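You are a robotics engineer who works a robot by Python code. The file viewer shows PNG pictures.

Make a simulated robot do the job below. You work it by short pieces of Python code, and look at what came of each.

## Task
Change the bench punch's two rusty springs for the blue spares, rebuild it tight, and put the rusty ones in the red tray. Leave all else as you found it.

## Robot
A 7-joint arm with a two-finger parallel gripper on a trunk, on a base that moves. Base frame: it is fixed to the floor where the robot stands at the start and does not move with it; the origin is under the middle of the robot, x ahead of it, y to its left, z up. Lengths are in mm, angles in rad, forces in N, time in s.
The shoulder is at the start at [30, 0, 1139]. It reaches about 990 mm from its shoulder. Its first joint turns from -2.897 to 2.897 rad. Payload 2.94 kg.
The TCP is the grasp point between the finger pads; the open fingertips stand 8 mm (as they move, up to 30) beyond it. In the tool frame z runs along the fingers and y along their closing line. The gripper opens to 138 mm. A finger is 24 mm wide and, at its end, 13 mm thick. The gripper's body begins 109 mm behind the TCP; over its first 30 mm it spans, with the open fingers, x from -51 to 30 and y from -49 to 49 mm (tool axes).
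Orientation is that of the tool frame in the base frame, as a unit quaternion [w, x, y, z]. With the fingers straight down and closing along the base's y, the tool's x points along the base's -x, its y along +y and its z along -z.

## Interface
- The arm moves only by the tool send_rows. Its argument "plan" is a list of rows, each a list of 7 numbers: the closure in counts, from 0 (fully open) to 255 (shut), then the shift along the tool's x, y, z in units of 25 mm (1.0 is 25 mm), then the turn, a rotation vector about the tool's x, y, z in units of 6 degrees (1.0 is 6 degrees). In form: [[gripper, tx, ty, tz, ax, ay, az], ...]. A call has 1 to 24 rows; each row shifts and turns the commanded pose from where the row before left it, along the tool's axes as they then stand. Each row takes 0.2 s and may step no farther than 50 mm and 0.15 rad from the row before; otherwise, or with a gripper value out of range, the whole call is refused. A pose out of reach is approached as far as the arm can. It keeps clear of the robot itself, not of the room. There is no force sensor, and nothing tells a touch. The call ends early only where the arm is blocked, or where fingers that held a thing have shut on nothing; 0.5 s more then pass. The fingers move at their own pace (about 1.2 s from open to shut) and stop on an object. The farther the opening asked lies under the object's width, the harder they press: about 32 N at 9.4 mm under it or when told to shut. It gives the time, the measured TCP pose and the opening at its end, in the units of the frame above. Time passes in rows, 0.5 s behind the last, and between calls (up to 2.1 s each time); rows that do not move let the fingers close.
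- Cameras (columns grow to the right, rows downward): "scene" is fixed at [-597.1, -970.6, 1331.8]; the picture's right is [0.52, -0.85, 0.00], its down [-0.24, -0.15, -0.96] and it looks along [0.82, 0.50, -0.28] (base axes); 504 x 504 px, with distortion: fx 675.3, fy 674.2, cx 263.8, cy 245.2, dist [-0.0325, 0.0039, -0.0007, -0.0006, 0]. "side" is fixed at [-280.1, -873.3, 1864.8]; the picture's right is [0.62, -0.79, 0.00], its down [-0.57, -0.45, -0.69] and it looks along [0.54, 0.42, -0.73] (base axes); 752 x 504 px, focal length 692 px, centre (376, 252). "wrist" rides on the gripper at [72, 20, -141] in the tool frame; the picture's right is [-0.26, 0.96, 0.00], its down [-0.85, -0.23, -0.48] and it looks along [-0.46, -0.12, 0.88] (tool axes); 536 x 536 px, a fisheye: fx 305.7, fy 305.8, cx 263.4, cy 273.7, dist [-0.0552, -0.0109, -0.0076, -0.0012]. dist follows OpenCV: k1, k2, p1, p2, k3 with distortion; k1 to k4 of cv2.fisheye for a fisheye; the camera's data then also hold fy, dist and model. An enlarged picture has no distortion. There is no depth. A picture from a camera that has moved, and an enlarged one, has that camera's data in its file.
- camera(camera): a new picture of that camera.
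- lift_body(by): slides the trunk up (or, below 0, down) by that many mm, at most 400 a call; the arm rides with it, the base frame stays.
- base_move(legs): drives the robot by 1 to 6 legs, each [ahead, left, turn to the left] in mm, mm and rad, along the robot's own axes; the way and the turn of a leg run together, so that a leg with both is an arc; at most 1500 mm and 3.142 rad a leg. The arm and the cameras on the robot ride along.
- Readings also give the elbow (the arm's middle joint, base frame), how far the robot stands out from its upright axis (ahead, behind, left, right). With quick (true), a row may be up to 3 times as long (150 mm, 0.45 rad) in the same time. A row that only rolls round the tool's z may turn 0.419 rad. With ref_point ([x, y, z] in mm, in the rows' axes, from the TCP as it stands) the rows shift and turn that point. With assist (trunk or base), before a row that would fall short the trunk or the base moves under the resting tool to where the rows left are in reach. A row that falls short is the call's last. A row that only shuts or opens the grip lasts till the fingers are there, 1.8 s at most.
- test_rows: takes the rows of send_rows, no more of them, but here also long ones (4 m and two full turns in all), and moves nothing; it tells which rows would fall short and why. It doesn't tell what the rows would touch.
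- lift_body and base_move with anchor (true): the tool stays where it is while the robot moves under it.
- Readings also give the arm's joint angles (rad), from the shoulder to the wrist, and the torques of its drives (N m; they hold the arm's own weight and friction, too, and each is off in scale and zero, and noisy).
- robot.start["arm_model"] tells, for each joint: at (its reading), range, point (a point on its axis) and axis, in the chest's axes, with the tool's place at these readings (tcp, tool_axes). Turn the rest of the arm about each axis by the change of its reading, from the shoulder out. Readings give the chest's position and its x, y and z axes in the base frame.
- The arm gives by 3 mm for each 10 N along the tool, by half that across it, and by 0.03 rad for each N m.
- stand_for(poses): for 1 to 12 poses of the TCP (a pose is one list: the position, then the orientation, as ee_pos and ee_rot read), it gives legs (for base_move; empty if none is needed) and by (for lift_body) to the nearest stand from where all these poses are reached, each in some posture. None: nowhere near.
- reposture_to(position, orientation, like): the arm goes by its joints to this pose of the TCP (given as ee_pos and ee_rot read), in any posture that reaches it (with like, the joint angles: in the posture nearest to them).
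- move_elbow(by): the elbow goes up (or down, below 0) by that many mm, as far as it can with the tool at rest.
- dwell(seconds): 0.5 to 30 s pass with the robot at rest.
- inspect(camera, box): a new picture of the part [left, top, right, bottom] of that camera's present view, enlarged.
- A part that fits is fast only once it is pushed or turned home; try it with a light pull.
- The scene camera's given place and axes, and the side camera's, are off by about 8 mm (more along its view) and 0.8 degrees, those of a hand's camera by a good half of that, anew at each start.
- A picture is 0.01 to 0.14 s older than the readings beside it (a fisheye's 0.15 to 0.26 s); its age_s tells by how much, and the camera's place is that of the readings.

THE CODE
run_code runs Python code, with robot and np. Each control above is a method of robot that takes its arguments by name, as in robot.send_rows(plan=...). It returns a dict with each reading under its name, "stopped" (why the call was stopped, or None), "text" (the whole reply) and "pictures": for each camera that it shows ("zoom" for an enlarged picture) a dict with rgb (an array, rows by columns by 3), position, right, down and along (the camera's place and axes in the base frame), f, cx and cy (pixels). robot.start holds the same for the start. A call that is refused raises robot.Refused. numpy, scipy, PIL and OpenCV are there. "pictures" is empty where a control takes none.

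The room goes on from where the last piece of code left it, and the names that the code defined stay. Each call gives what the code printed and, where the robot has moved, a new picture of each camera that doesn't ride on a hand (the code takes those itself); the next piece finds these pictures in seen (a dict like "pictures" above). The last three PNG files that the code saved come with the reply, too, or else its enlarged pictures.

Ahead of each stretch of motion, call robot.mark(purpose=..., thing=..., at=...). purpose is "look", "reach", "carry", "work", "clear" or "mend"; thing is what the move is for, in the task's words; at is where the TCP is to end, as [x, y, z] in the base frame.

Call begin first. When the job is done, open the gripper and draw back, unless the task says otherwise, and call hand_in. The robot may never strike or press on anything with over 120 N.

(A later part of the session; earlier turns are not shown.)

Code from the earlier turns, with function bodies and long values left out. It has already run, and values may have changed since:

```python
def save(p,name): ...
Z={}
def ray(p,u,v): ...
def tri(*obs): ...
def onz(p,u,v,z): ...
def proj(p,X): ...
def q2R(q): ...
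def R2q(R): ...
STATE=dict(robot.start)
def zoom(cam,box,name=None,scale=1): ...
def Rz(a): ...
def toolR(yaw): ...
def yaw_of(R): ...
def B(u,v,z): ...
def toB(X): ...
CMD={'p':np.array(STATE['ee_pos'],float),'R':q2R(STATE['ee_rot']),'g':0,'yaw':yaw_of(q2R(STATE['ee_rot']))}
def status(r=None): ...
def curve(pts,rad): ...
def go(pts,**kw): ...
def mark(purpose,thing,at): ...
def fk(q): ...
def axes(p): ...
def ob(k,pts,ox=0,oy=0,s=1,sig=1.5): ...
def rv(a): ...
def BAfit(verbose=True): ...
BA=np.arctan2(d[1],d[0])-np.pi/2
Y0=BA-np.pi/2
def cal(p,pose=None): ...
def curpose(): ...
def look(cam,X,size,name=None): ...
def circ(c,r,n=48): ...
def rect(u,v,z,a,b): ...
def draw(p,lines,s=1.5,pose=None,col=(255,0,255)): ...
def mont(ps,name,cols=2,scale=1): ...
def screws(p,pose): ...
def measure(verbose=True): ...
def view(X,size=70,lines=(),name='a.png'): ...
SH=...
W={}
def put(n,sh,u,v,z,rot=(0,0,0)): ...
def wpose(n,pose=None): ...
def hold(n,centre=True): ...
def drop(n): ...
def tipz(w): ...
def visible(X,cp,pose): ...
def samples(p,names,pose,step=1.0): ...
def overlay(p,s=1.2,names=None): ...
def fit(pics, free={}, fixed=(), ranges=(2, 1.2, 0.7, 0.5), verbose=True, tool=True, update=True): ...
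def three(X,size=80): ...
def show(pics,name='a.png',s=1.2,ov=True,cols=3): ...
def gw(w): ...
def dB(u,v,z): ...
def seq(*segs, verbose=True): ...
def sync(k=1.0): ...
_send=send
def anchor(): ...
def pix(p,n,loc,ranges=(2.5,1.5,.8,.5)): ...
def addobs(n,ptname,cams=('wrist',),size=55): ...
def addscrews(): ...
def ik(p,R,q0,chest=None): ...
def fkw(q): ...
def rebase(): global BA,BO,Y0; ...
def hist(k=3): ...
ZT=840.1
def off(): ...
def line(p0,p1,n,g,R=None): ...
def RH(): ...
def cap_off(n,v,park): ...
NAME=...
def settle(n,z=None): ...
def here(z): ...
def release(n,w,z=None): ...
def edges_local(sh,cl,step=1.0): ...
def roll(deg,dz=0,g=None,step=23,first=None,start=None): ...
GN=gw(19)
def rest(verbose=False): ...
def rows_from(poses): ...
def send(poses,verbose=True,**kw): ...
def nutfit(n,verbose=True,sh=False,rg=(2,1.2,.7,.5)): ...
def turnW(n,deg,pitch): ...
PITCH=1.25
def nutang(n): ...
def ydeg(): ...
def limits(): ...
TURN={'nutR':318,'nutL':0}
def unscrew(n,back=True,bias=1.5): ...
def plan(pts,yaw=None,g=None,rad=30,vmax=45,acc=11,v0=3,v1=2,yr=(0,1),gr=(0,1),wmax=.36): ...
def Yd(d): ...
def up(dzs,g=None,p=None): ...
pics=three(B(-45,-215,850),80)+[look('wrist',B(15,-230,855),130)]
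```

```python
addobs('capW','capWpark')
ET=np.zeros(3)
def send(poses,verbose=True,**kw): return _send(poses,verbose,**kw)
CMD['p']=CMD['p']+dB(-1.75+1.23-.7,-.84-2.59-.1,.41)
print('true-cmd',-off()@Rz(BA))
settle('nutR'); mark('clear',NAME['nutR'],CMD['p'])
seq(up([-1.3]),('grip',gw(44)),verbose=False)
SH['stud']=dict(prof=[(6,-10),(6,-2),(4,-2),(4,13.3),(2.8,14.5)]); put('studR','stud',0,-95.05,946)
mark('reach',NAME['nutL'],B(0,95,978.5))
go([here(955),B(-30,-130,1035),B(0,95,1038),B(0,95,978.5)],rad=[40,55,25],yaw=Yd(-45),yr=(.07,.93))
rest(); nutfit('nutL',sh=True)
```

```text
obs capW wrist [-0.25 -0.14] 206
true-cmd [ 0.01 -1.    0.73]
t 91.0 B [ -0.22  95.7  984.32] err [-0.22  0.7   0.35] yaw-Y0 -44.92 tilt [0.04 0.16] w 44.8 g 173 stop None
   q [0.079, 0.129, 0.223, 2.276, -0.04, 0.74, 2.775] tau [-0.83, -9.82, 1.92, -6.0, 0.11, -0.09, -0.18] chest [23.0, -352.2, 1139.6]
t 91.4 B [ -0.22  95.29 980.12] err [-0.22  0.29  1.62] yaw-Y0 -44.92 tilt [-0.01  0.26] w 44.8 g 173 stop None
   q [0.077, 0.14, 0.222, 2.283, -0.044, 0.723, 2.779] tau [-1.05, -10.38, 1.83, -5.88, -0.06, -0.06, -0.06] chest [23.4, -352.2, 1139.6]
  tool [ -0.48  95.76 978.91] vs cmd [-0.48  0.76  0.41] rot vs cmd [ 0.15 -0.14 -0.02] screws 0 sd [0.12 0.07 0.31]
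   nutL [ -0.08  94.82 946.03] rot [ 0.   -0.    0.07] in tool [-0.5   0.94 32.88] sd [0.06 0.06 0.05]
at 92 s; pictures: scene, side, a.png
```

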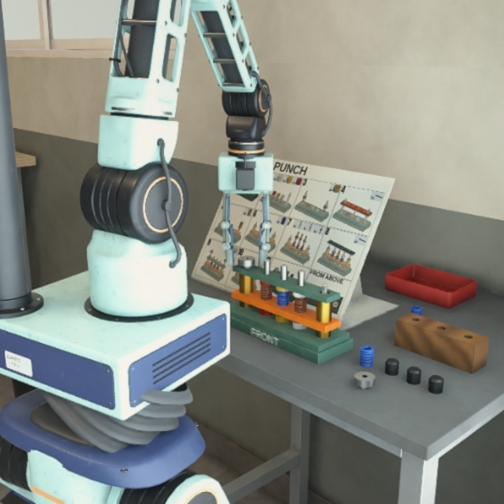

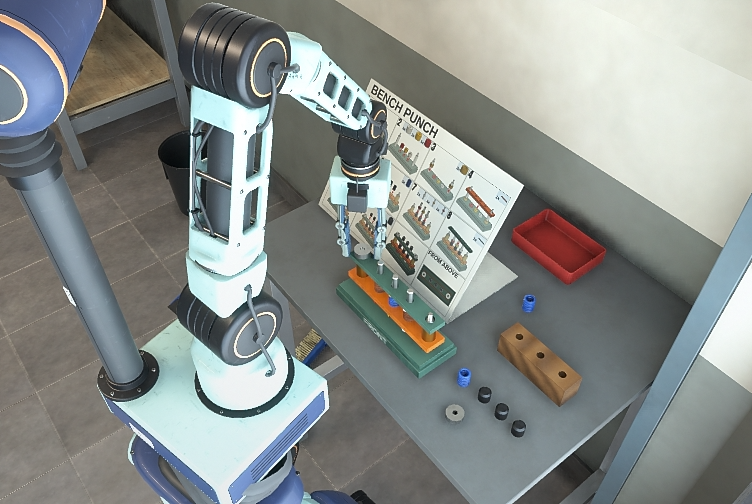

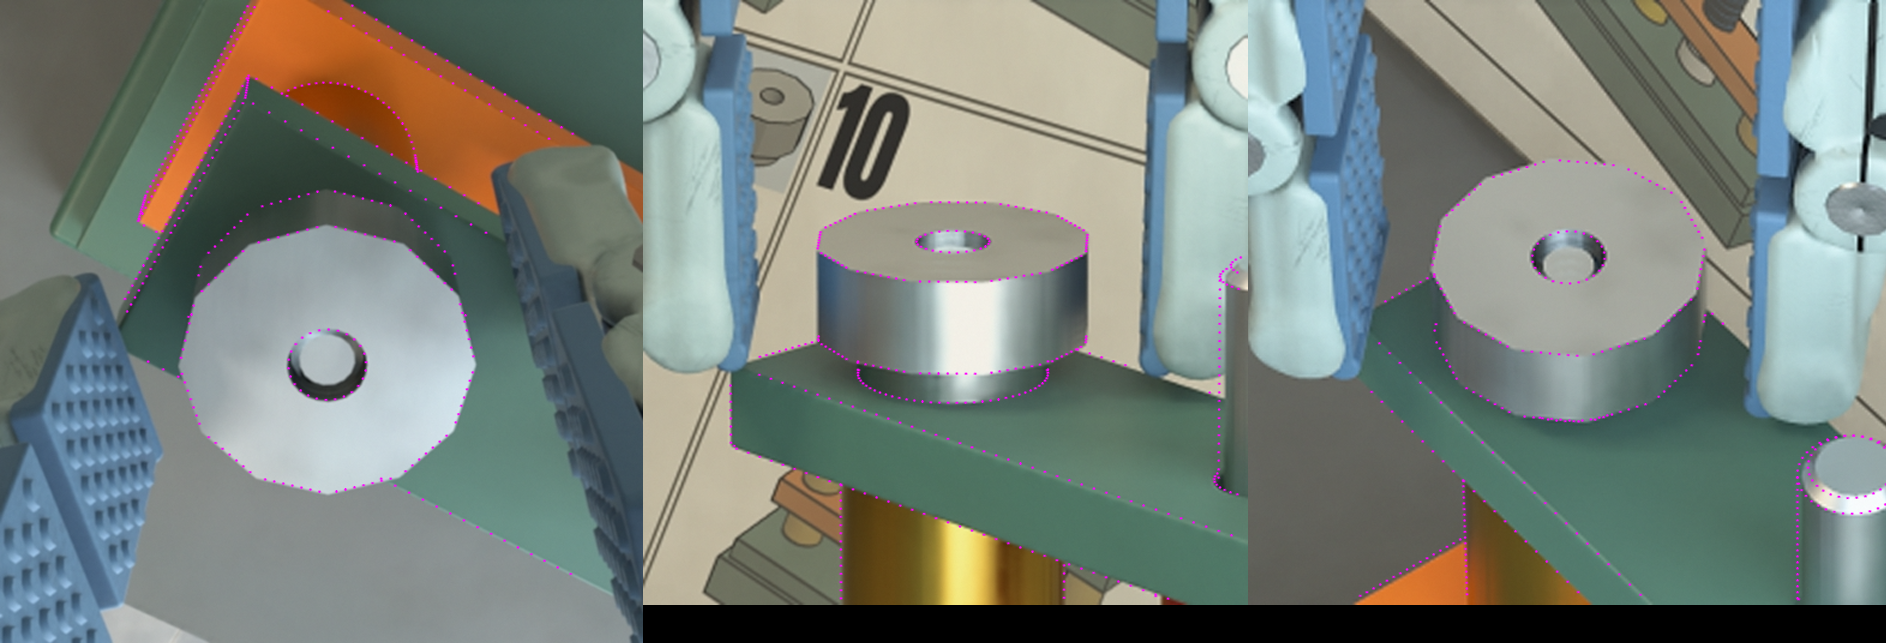

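```python
mark('work',NAME['nutL'],B(0,95,983))
ex,pics=unscrew('nutL',back=False,bias=0.3)
for i in range(2):
    if abs(ex)>.5: break
    ex,pics=unscrew('nutL',bias=0.3)
show(pics[:3])
```

```text
turned 329 total 329 nut z 947.00 rise 0.97 ang 0.0 in tool [-0.64  0.41 33.51] tool-cmd [0.62 0.66 0.56] w 31.9 tau [-1.1, -6.75, 3.12, -5.22, -0.13, -0.12, -0.05] q7 -2.71 t 97.0
open: yaw -40.0 off [-0.55 -0.64  0.32] nut z 947.14 q [0.019, 0.136, 0.155, 2.283, -0.028, 0.724, 2.667]
turned 323 total 652 nut z 948.15 rise 1.00 ang -5.1 in tool [ 0.46  0.55 32.51] tool-cmd [-0.41  0.44 -0.56] w 31.5 tau [-0.07, -8.58, 2.65, -8.93, -0.52, -0.75, -0.12] q7 -2.716 t 106.0
open: yaw -41.9 off [-0.39  0.16 -0.08] nut z 948.23 q [0.017, 0.134, 0.155, 2.281, -0.024, 0.73, 2.698]
turned 325 total 976 nut z 949.29 rise 1.06 ang -9.4 in tool [-0.43  0.57 32.62] tool-cmd [ 0.29  0.61 -0.46] w 30.0 tau [-0.33, -8.11, 2.89, -6.65, -0.05, -0.08, -0.07] q7 -2.723 t 115.5
at 116 s; pictures: scene, side, a.png
```

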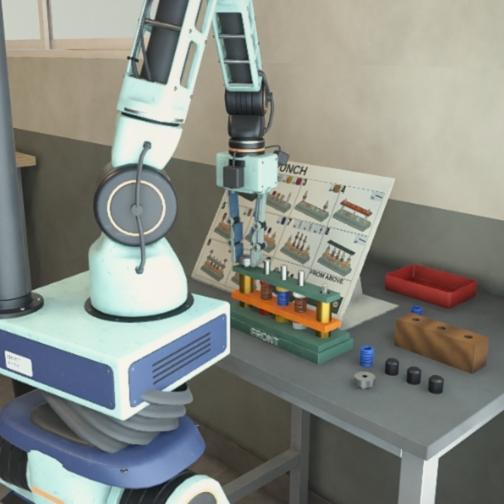

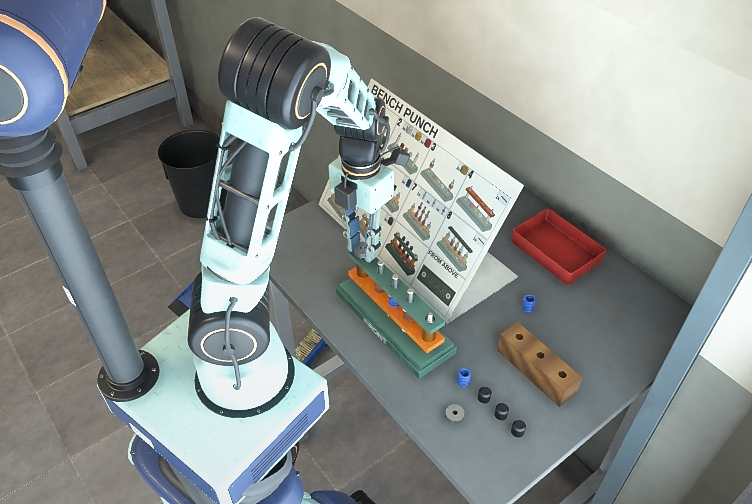

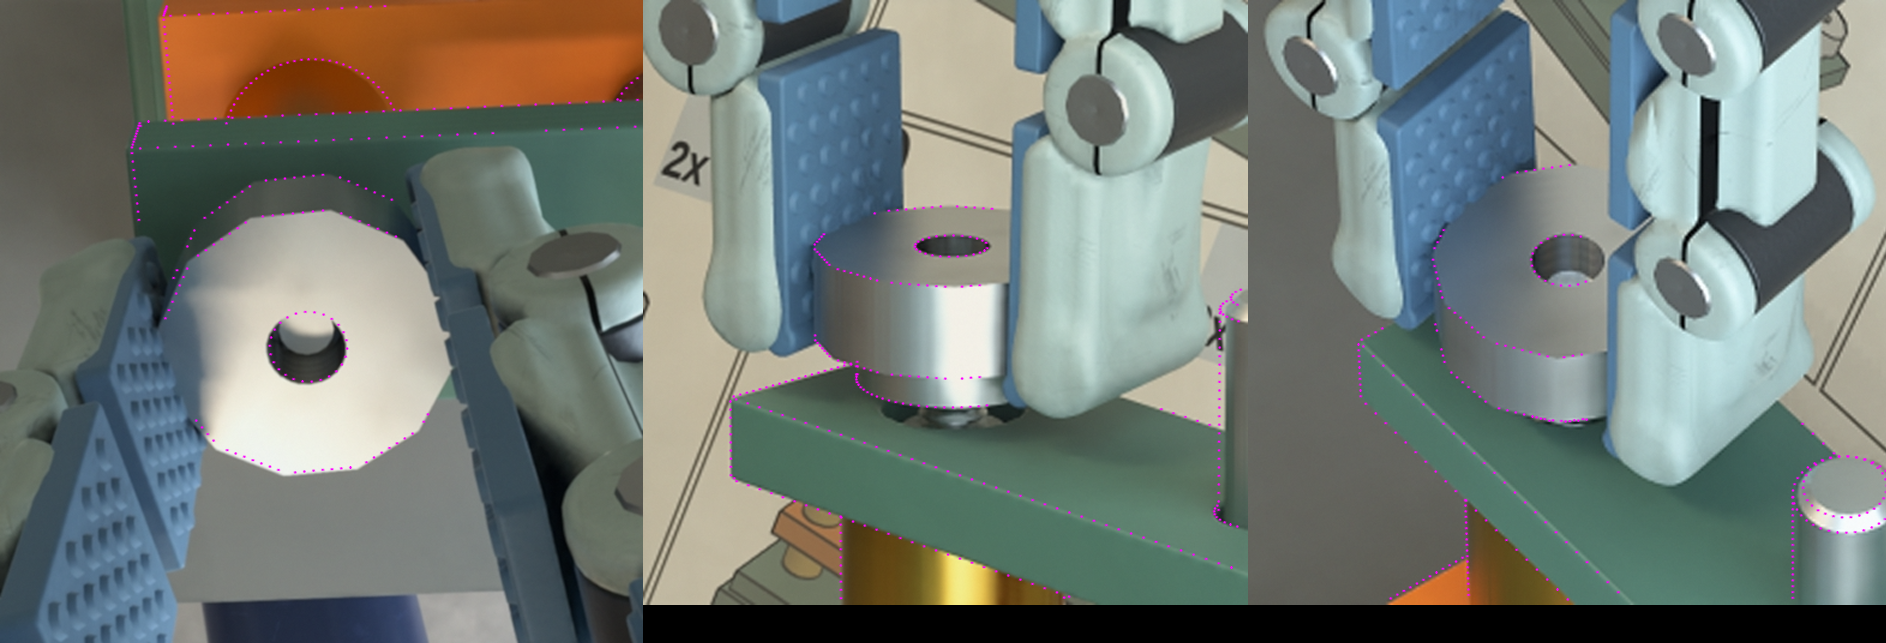

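```python
addscrews()
y=-44+(nutang('nutL')+15+44)%30
seq(('grip',gw(41)),roll(y-ydeg(),0,gw(41),step=23.5,first=[12]),verbose=False)
seq(('grip',GN),roll(160,2.6,GN)); TURN['nutL']+=160
rest();turnW('nutL',157,PITCH);W['nutL']['p']+=[0,0,.8];nutfit('nutL',sh=True);print(ydeg())
```

```text
t 122.9 B [  0.02  94.73 985.62] err [ 0.02 -0.27  0.65] yaw-Y0 133.41 tilt [0.1  0.05] w 29.8 g 219 stop None
   q [0.377, 0.143, 0.536, 2.278, -0.106, 0.744, -0.278] tau [-0.6, -9.08, 1.73, -6.27, -0.06, -0.04, -0.08] chest [23.2, -352.2, 1139.5]
  tool [  1.05  95.29 983.45] vs cmd [ 1.05  0.29 -1.52] rot vs cmd [-0.05 -0.21 -0.05] screws 0 sd [0.1  0.08 0.22]
   nutL [  0.25  94.72 951.12] rot [ 0.  -0.   3.1] in tool [ 1.04  0.24 32.33] sd [0.07 0.08 0.06]
133.30514572644293
at 123 s; pictures: scene, side, a.png
```

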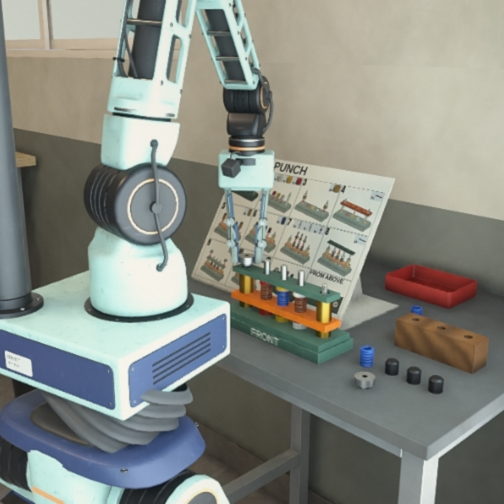

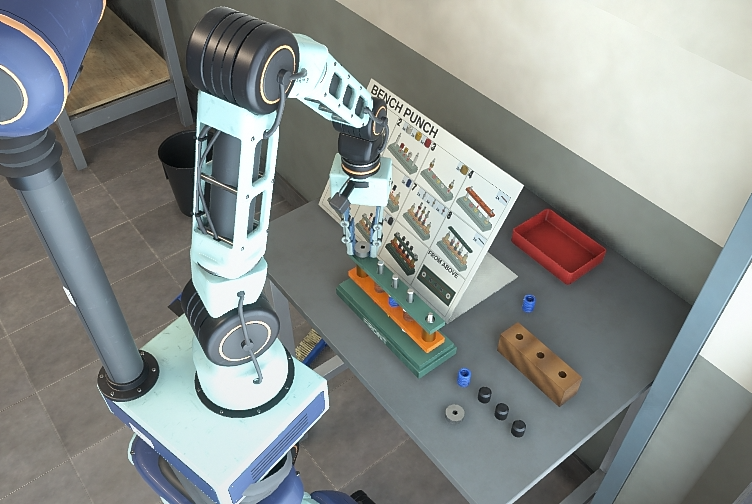

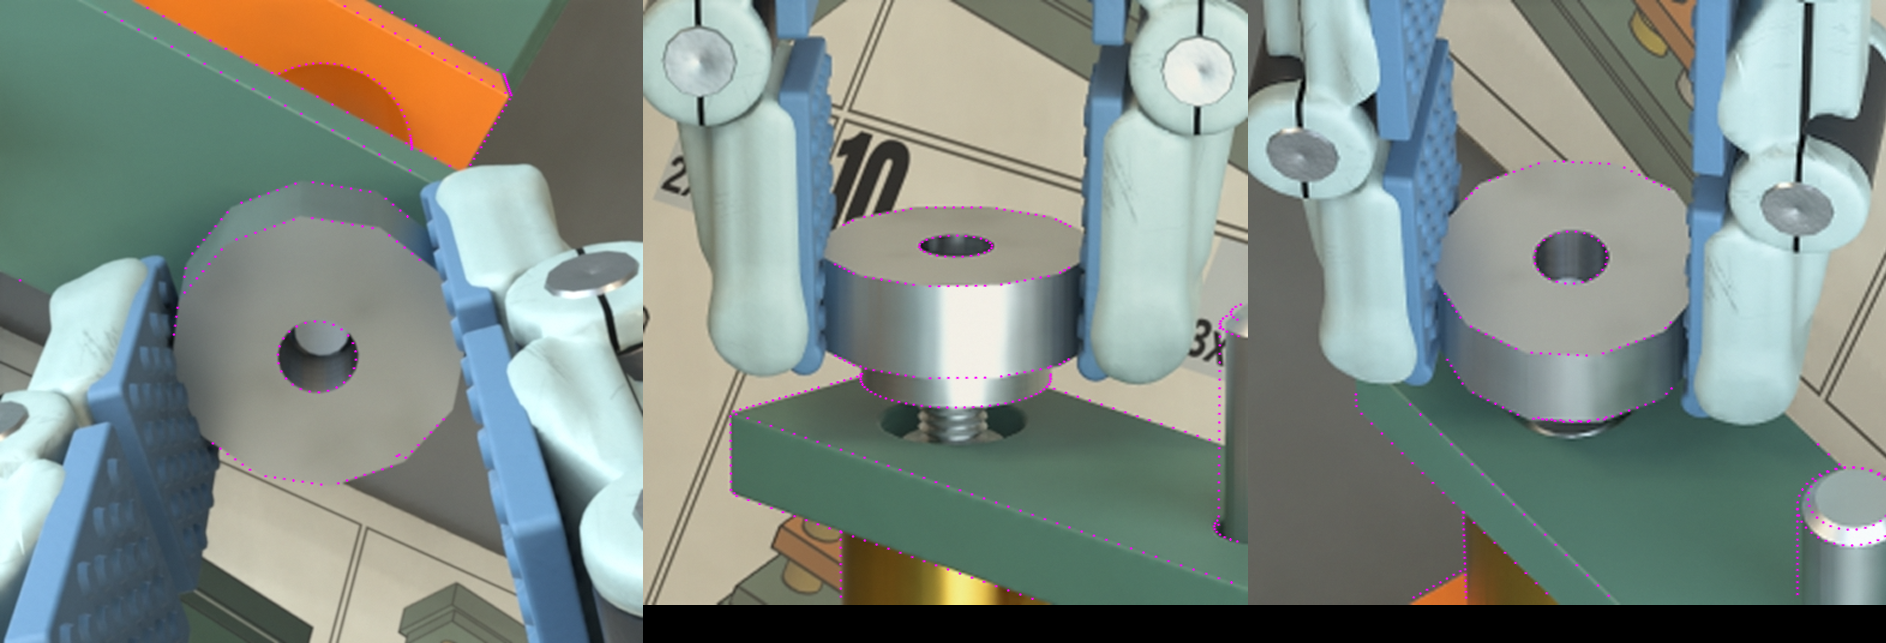

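```python
for n,(u,v) in dict(FL=(28,474),FR=(813,850),leftedge=(215,427)).items(): print(n,toB(onz(cal(Z['sA']),u/2,v/2,B(0,0,ZT)[2])))
for n,a,b in [('trayFar',(778,394),(1040,338)),('trayL',(709,419),(961,385)),('trayR',(937,433),(1171,429)),('trayN',(870,462),(1092,484))]:
    X,e=tri((cal(Z['sA']),a[0]/2,a[1]/2),(cal(Z['dA']),b[0]/2,b[1]/2));print(n,toB(X),e)
hold('nutL'); put('studL','stud',0,95,946)
mark('carry',NAME['nutL'],B(15,185,872))
seq(up([2,3,4,6]))
if toB(STATE['ee_pos'])[2]>997 and STATE['gripper_width']>27:
    go([here(1022),B(15,185,1015),B(15,185,872)],rad=[15,45],yaw=Yd(45),yr=(0,.95))
    rest(); pics=three(B(15,185,850),80)+[look('wrist',B(0,100,900),130)]
    fit(pics,free={'nutL':(.7,(.5,.5,3))},fixed=['orange','slvL'])
    show(pics)
```

```text
FL [-121.42  374.39  840.1 ]
FR [-122.46 -379.73  840.1 ]
leftedge [ 65.3  363.93 840.1 ]
trayFar [433.89  17.55 872.17] [0.2, 0.2]
trayL [330.12  18.15 872.31] [0.6, 0.6]
trayR [ 435.07 -136.81  874.18] [1.1, 1.1]
trayN [ 328.64 -137.99  875.4 ] [0.7, 0.7]
t 124.6 B [   0.67   94.58 1000.02] err [ 0.67 -0.42  0.05] yaw-Y0 133.30 tilt [0.05 0.16] w 29.8 g 219 stop None
   q [0.386, 0.11, 0.538, 2.26, -0.079, 0.785, -0.305] tau [-0.53, -8.16, 2.3, -6.38, 0.03, 0.12, -0.15] chest [23.1, -352.2, 1139.5]
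t 127.6 B [ 15.69 185.46 873.92] err [0.69 0.46 1.92] yaw-Y0 44.94 tilt [-0.05  0.25] w 29.8 g 219 stop None
   q [-0.106, 0.515, 0.253, 2.157, -0.253, 0.497, 1.583] tau [-1.16, -13.45, 2.24, -3.71, 0.0, -0.24, -0.05] chest [22.9, -352.3, 1139.7]
  tool [ 16.48 185.69 872.81] vs cmd [1.48 0.69 0.81] rot vs cmd [ 0.23 -0.    0.04] screws 8 sd [0.14 0.16 0.1 ]
   nutL [ 16.16 186.41 839.62] rot [  0.28   0.16 -84.65] in tool [ 0.64  0.2  33.19] sd [0.18 0.16 0.25]
at 128 s; pictures: scene, side, a.png
```

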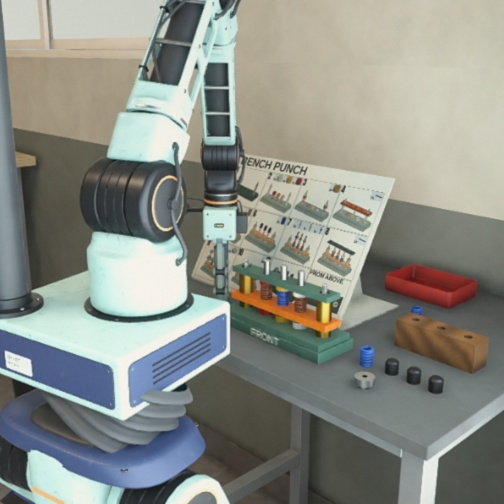

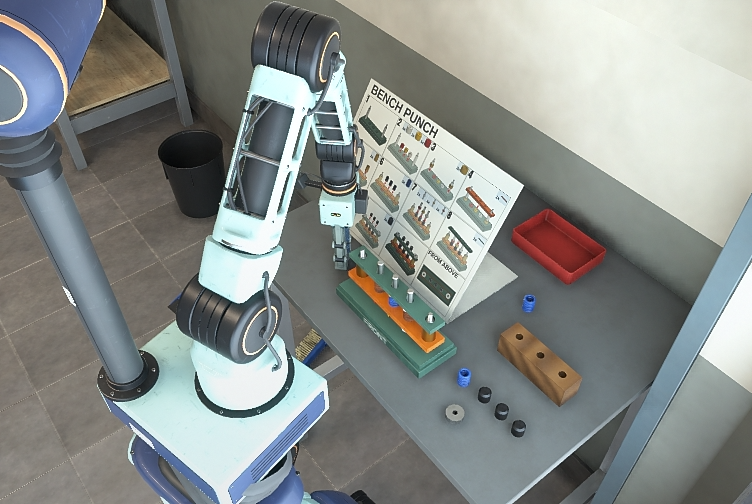

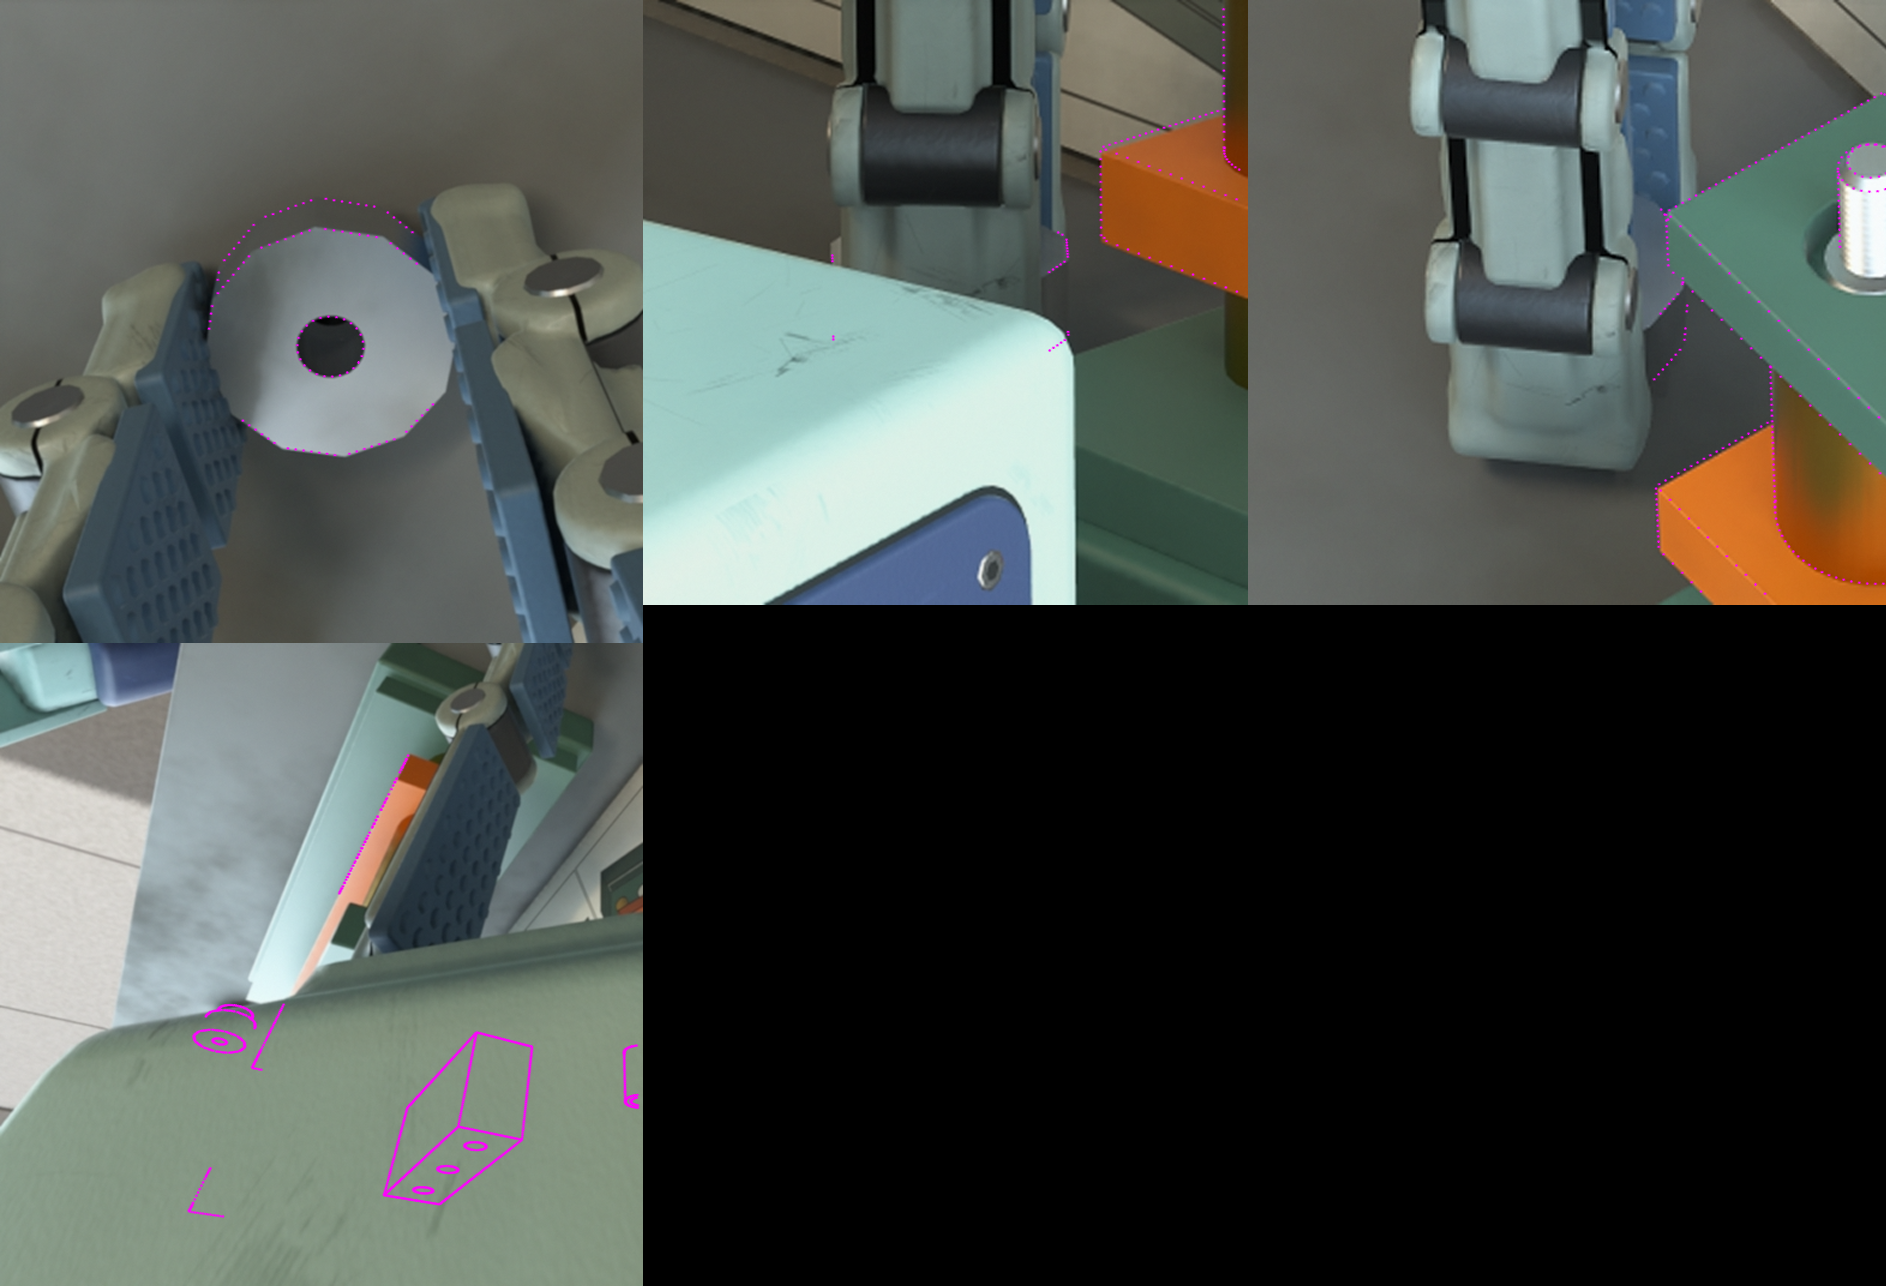

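```python
addscrews()
release('nutL',48)
mark('reach',NAME['bar'],B(0,0,966.5))
go([here(1035),B(0,0,1040),B(0,0,966.8)],rad=[45,30],yaw=Y0,yr=(.15,.8))
rest()
pics=three(B(0,0,950),100)+[look('wrist',B(0,70,950),100),look('wrist',B(0,-70,950),100)]+[look(c,B(0,v,945),80) for c in('scene','side') for v in(-90,90)]
fit(pics,free={'bar':(.5,.2),'punW':((.5,.5,.3),.5),'punY':((.5,.5,.3),.5),'punR':((.5,.5,.3),.5),'studL':((.2,.2,.5),.01),'studR':((.2,.2,.5),.01)},fixed=['slvL','slvR'])
show(pics[:6])
```

```text
t 132.6 B [ -0.23  -0.98 965.02] err [-0.23 -0.98 -1.78] yaw-Y0 -0.30 tilt [-0.23 -0.11] w 49.0 g 165 stop None
   q [0.176, 0.119, 0.023, 2.361, -0.007, 0.667, 1.67] tau [-0.75, -9.79, 1.41, -5.33, 0.03, -0.09, -0.09] chest [23.2, -352.2, 1139.6]
  tool [  0.    -1.6  965.53] vs cmd [ 0.   -1.6  -1.27] rot vs cmd [-0.11  0.29 -0.25] screws 8 sd [0.04 0.05 0.07]
   bar [  0.08   0.09 936.03] rot [-0.09  0.42 -0.04] in tool [ 1.75  0.22 29.5 ] sd [0.04 0.05 0.04]
   punW [ -0.44 -41.9  927.75] rot [-0.05  0.15  0.  ] in tool [-40.23  -0.07  37.87] sd [0.1  0.15 0.06]
   punY [  0.04  -0.54 927.67] rot [-0.09  0.13  0.  ] in tool [ 1.13  0.23 37.86] sd [0.16 0.21 0.07]
   punR [  0.35  41.58 927.41] rot [-0.21 -0.12  0.  ] in tool [43.25  0.35 38.04] sd [0.21 0.22 0.12]
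   studL [  0.06  95.01 945.92] rot [ 0. -0. -0.] in tool [96.64 -0.26 19.43] sd [0.07 0.08 0.1 ]
   studR [ -0.15 -95.09 946.17] rot [-0. -0. -0.] in tool [-93.45   0.35  19.54] sd [0.08 0.08 0.09]
at 133 s; pictures: scene, side, a.png
```

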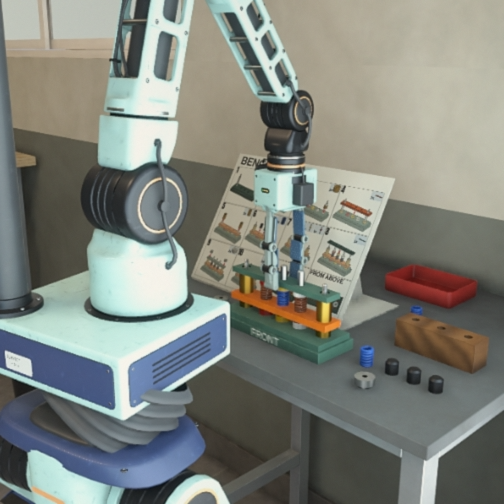

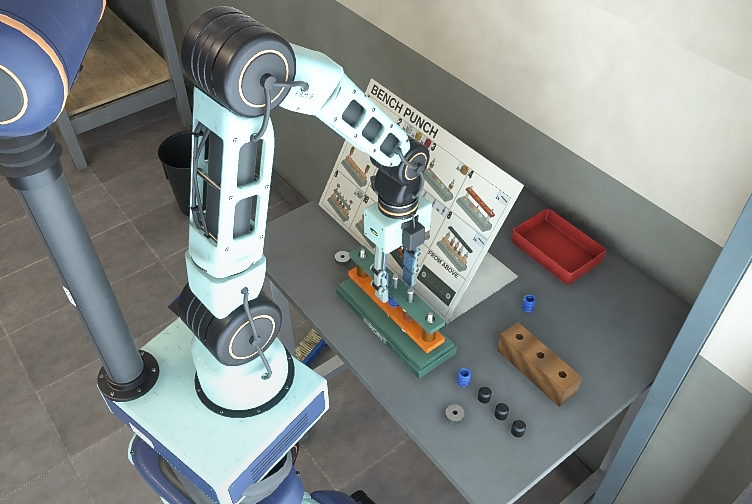

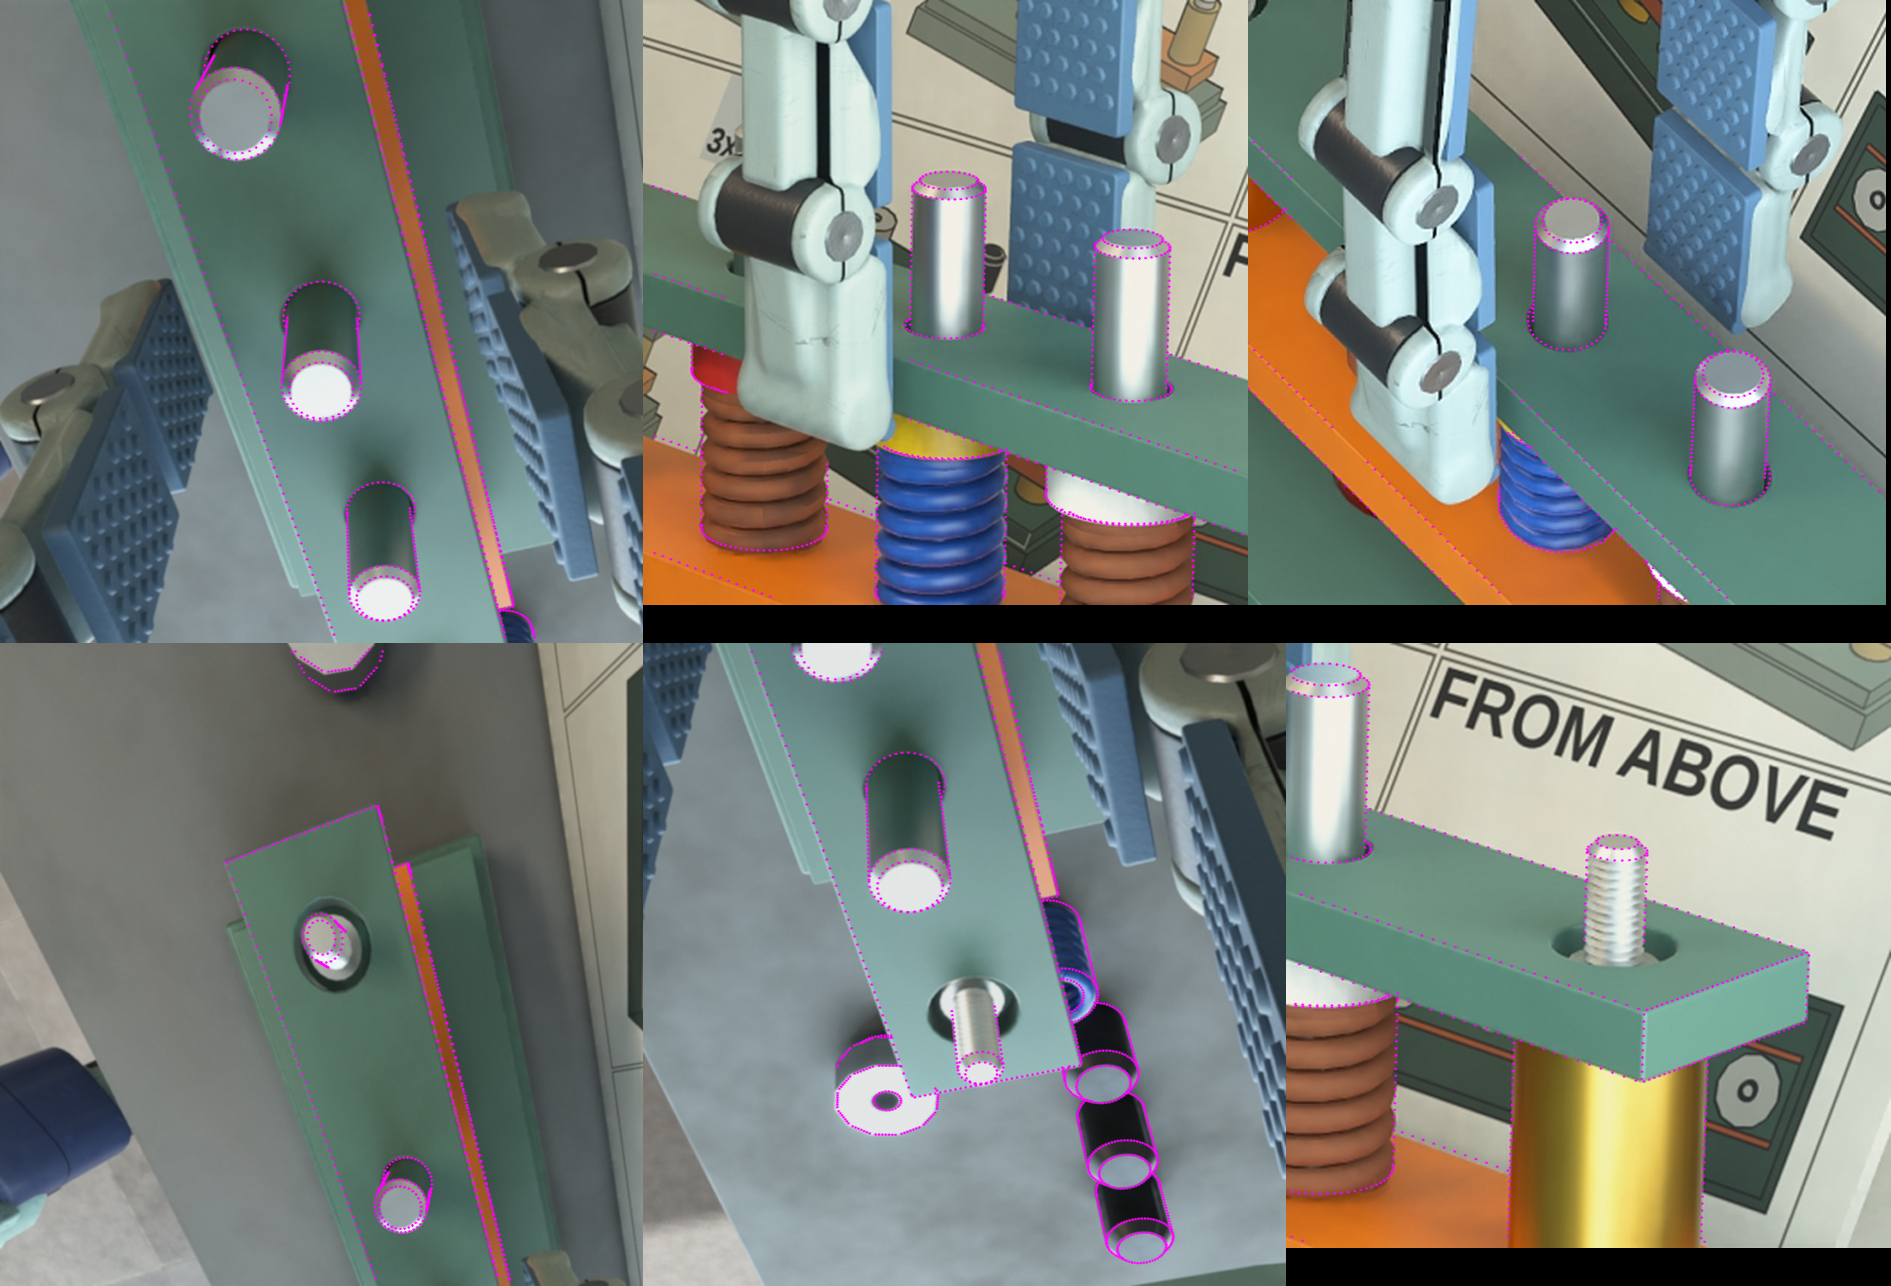

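```python
addscrews(); addobs('capW','capWpark')
SH['bar']['rings']=[(0,v,10,6.5) for v in(-42,0,42)]+[(0,v,10,8.5) for v in(-95,95)]; SH['bar']['box']=(16.6,114.7,10)
put('bar','bar',0,0,936)
GB=gw(21)
mark('work',NAME['bar'],B(0,0,1015))
seq(('poses',[(CMD['p']+dB(0,.9,1.1),toolR(Yd(.15)),gw(42))],Yd(.15)),('grip',GB),up([1.5,2.5,3,4,4]))
rest(); W['bar']['held']=(np.array([.5,0,30.6]),RH())
def barpics(z): return three(B(0,0,z+8),100)+[look('wrist',B(0,70,z+8),100),look('wrist',B(0,-70,z+8),100)]+[look(c,B(0,v,z),80) for c in('scene','side') for v in(-90,90)]
pics=barpics(953)
fit(pics,free={'bar':(.8,.5),'punW':((.5,.5,.5),.5),'punY':((.5,.5,.5),.5),'punR':((.5,.5,.5),.5)},fixed=['slvL','slvR','studL','studR'])
show(pics[:5]+[look('scene',B(0,0,940),200)])
```

```text
obs capW wrist [0.29 0.14] 209
t 135.2 B [  0.91  -0.6  982.42] err [ 0.91 -0.6   0.62] yaw-Y0 -0.21 tilt [-0.16 -0.02] w 49.0 g 165 stop None
   q [0.173, 0.08, 0.023, 2.344, -0.005, 0.719, 1.672] tau [-0.98, -9.36, 1.43, -5.83, 0.04, 0.08, -0.11] chest [23.3, -352.2, 1139.6]
  tool [  0.21  -0.39 981.82] vs cmd [ 0.21 -0.39  0.02] rot vs cmd [-0.02  0.18 -0.16] screws 8 sd [0.08 0.07 0.07]
   bar [  0.53   1.36 950.92] rot [-0.04  0.82  0.11] in tool [ 1.76  0.41 30.9 ] sd [0.04 0.11 0.12]
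   punW [ -0.48 -41.97 927.64] rot [-0.2   0.33  0.  ] in tool [-41.57  -0.41  54.2 ] sd [0.13 0.17 0.07]
   punY [  0.02  -0.57 927.58] rot [-0.21  0.24  0.  ] in tool [-0.17 -0.02 54.24] sd [0.15 0.18 0.08]
   punR [  0.42  41.54 927.3 ] rot [-0.34 -0.18  0.  ] in tool [41.95  0.27 54.51] sd [0.21 0.22 0.09]
at 136 s; pictures: scene, side, a.png
```

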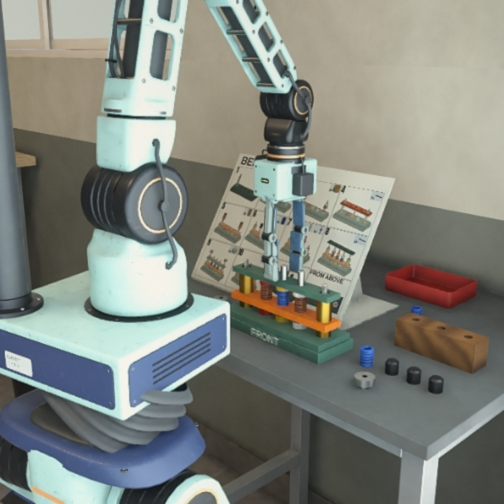

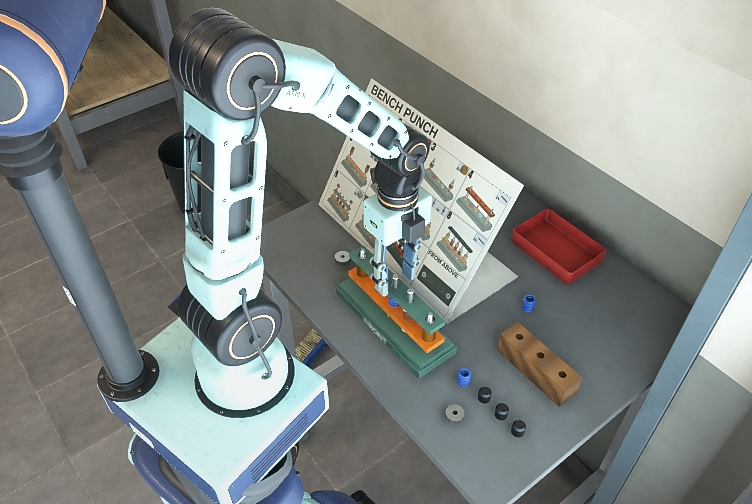

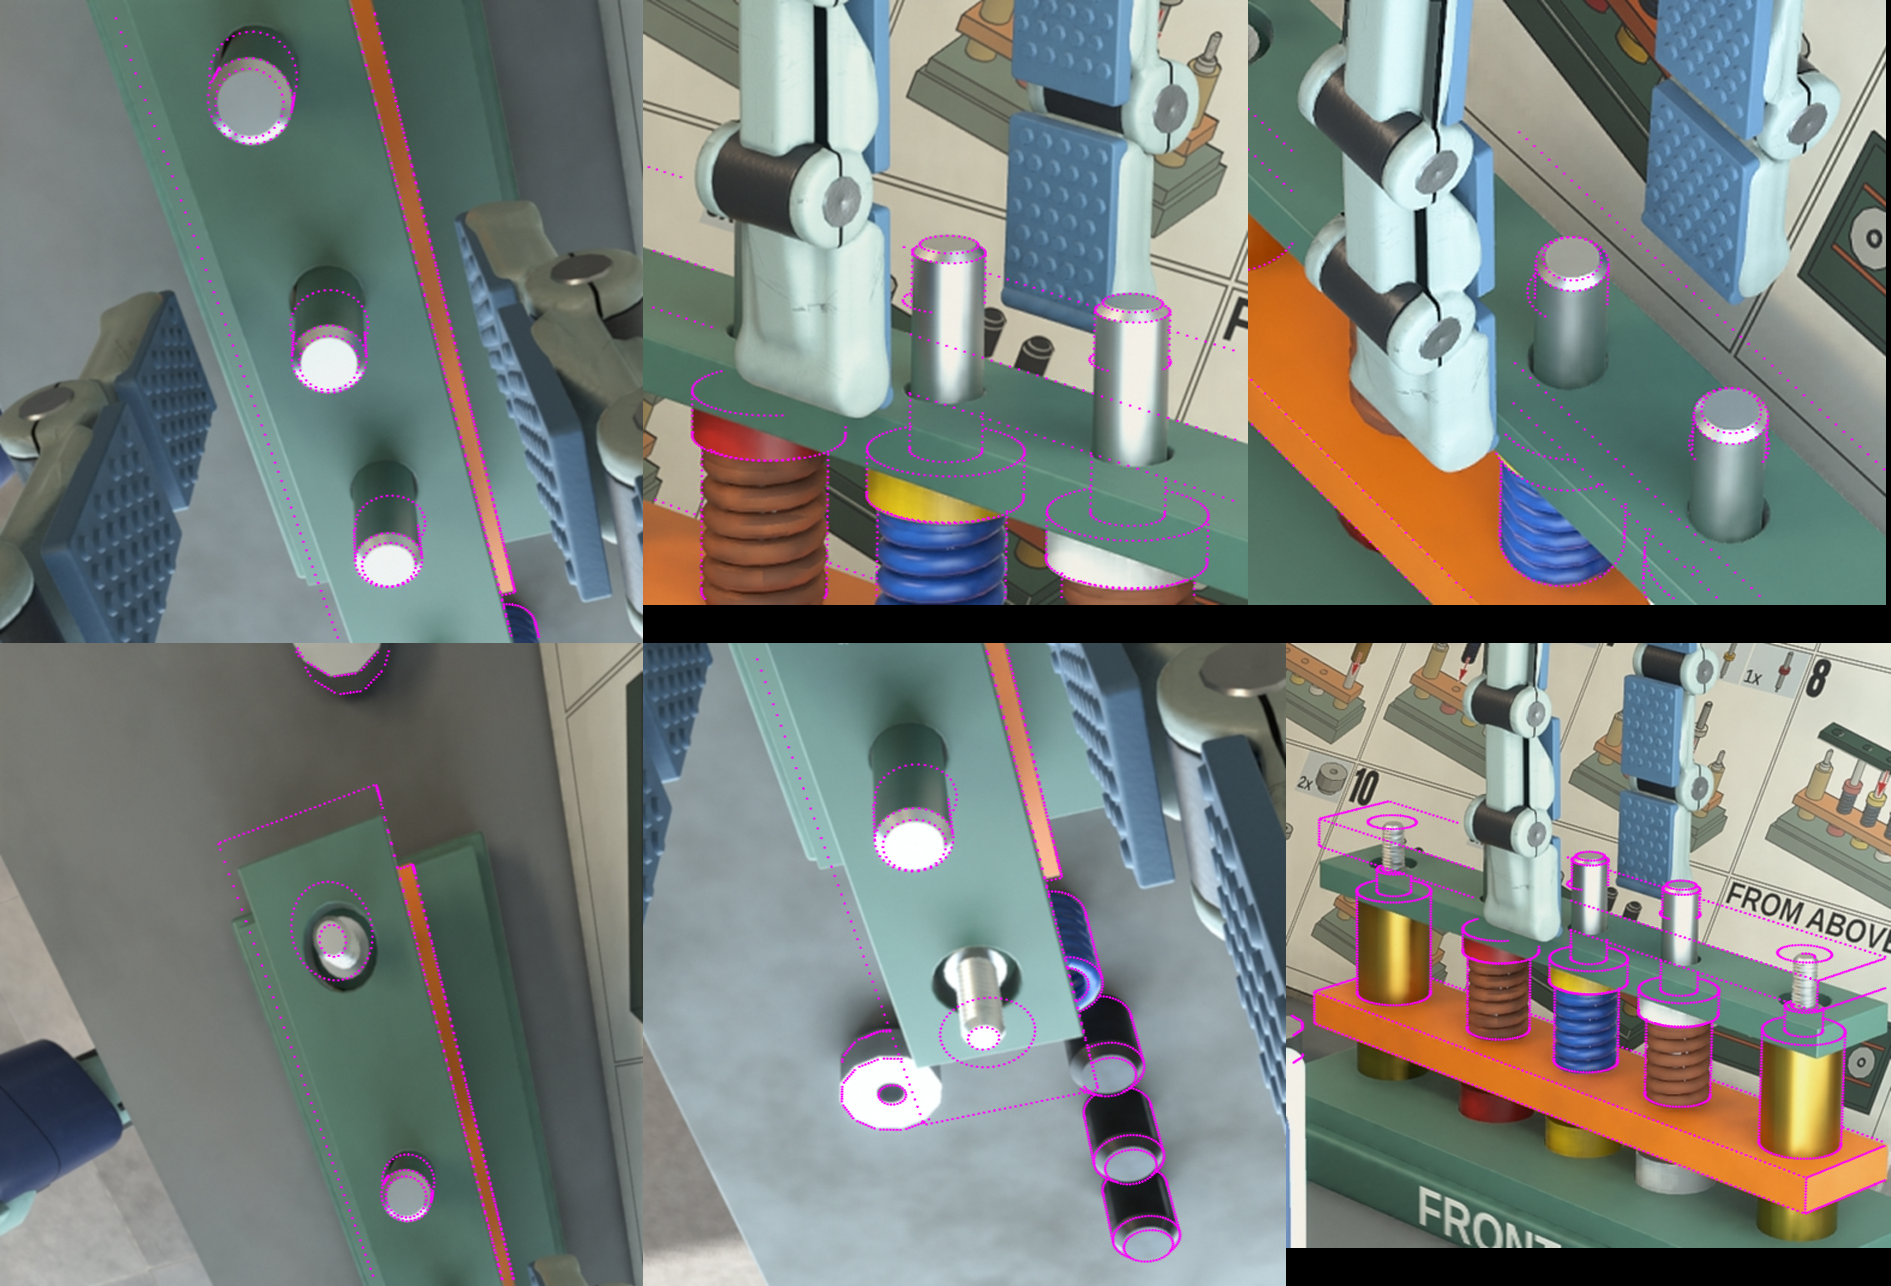

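```python
def seq(*segs,verbose=True):
    keep=dict(CMD);chunks=[]
    for s in segs:
        if callable(s): s=s()
        if s[0]=='go': ps,y=plan(s[1],**(s[2] if len(s)>2 else {}))
        elif s[0]=='grip': ps,y=[(CMD['p'].copy(),CMD['R'].copy(),s[1])],CMD['yaw']
        else: ps,y=s[1],(s[2] if len(s)>2 else CMD['yaw'])
        if chunks and len(chunks[-1][0])+len(ps)<=24: chunks[-1]=(chunks[-1][0]+ps,y)
        else: chunks.append((ps,y))
        CMD.update(p=ps[-1][0],R=ps[-1][1],g=ps[-1][2],yaw=y)
    CMD.update(keep)
    for ps,y in chunks:
        for i in range(0,len(ps),24):
            r=send(ps[i:i+24],verbose)
            if r['stopped']: raise RuntimeError('stopped')
        CMD['yaw']=y
    return r
def up(dzs): return lambda:('poses',[(CMD['p']+np.array([0,0,z]),CMD['R'],CMD['g']) for z in np.cumsum(dzs)])
put('bar','bar',0,0,936)
mark('mend',NAME['bar'],B(0,0,966.8))
seq(up([-3,-5,-4.5,-2.2])); rest()
pics=[look('wrist',B(0,0,950),100),look('wrist',B(0,70,950),100),look('wrist',B(0,-70,950),100)]
P=fit(pics,fixed=['bar','studL','studR'])
e=toB(P[0])-[0,0,966.8]
if abs(e).max()<1.1:
    mark('work',NAME['bar'],B(0,0,1015))
    hold('bar')
    seq(('grip',GB),up([1.5,2.5,3,4,4])); rest()
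    pics=barpics(953)
    fit(pics,free={'bar':(.8,.5),'punW':((.5,.5,.5),.5),'punY':((.5,.5,.5),.5),'punR':((.5,.5,.5),.5)},fixed=['slvL','slvR','studL','studR'])
show(pics[:5]+[look('scene',B(0,0,940),200)])
```

```text
t 136.7 B [  0.75   0.08 967.52] err [0.75 0.08 0.42] yaw-Y0 -0.21 tilt [-0.16 -0.02] w 49.0 g 165 stop None
   q [0.171, 0.119, 0.023, 2.356, -0.007, 0.672, 1.676] tau [-0.94, -9.62, 1.54, -5.45, 0.03, -0.08, -0.11] chest [23.2, -352.2, 1139.6]
  tool [  0.77   0.14 966.86] vs cmd [ 0.77  0.14 -0.24] rot vs cmd [-0.11  0.28 -0.15] screws 8 sd [0.03 0.04 0.07]
t 139.2 B [  1.33  -0.19 983.22] err [ 1.33 -0.19  1.12] yaw-Y0 -0.05 tilt [-0.16 -0.02] w 33.9 g 215 stop None
   q [0.171, 0.079, 0.021, 2.342, -0.005, 0.723, 1.672] tau [-0.85, -9.57, 1.28, -6.57, -0.01, 0.0, -0.09] chest [23.2, -352.2, 1139.6]
  tool [  0.65  -0.32 982.26] vs cmd [ 0.65 -0.32  0.16] rot vs cmd [-0.09  0.25 -0.06] screws 8 sd [0.05 0.05 0.07]
   bar [  0.92  -0.73 951.37] rot [-0.06  0.05 -0.05] in tool [-0.35  0.41 30.89] sd [0.03 0.06 0.08]
   punW [ -0.07 -42.16 927.64] rot [ 0.24  0.59 -0.  ] in tool [-41.75  -0.44  54.69] sd [0.08 0.09 0.04]
   punY [  0.19  -0.45 927.45] rot [-0.14  0.03  0.  ] in tool [-0.04 -0.21 54.81] sd [0.11 0.1  0.06]
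   punR [  0.46  41.54 927.37] rot [-0.37 -0.31 -0.  ] in tool [41.95  0.02 54.83] sd [0.13 0.13 0.05]
at 140 s; pictures: scene, side, a.png
```

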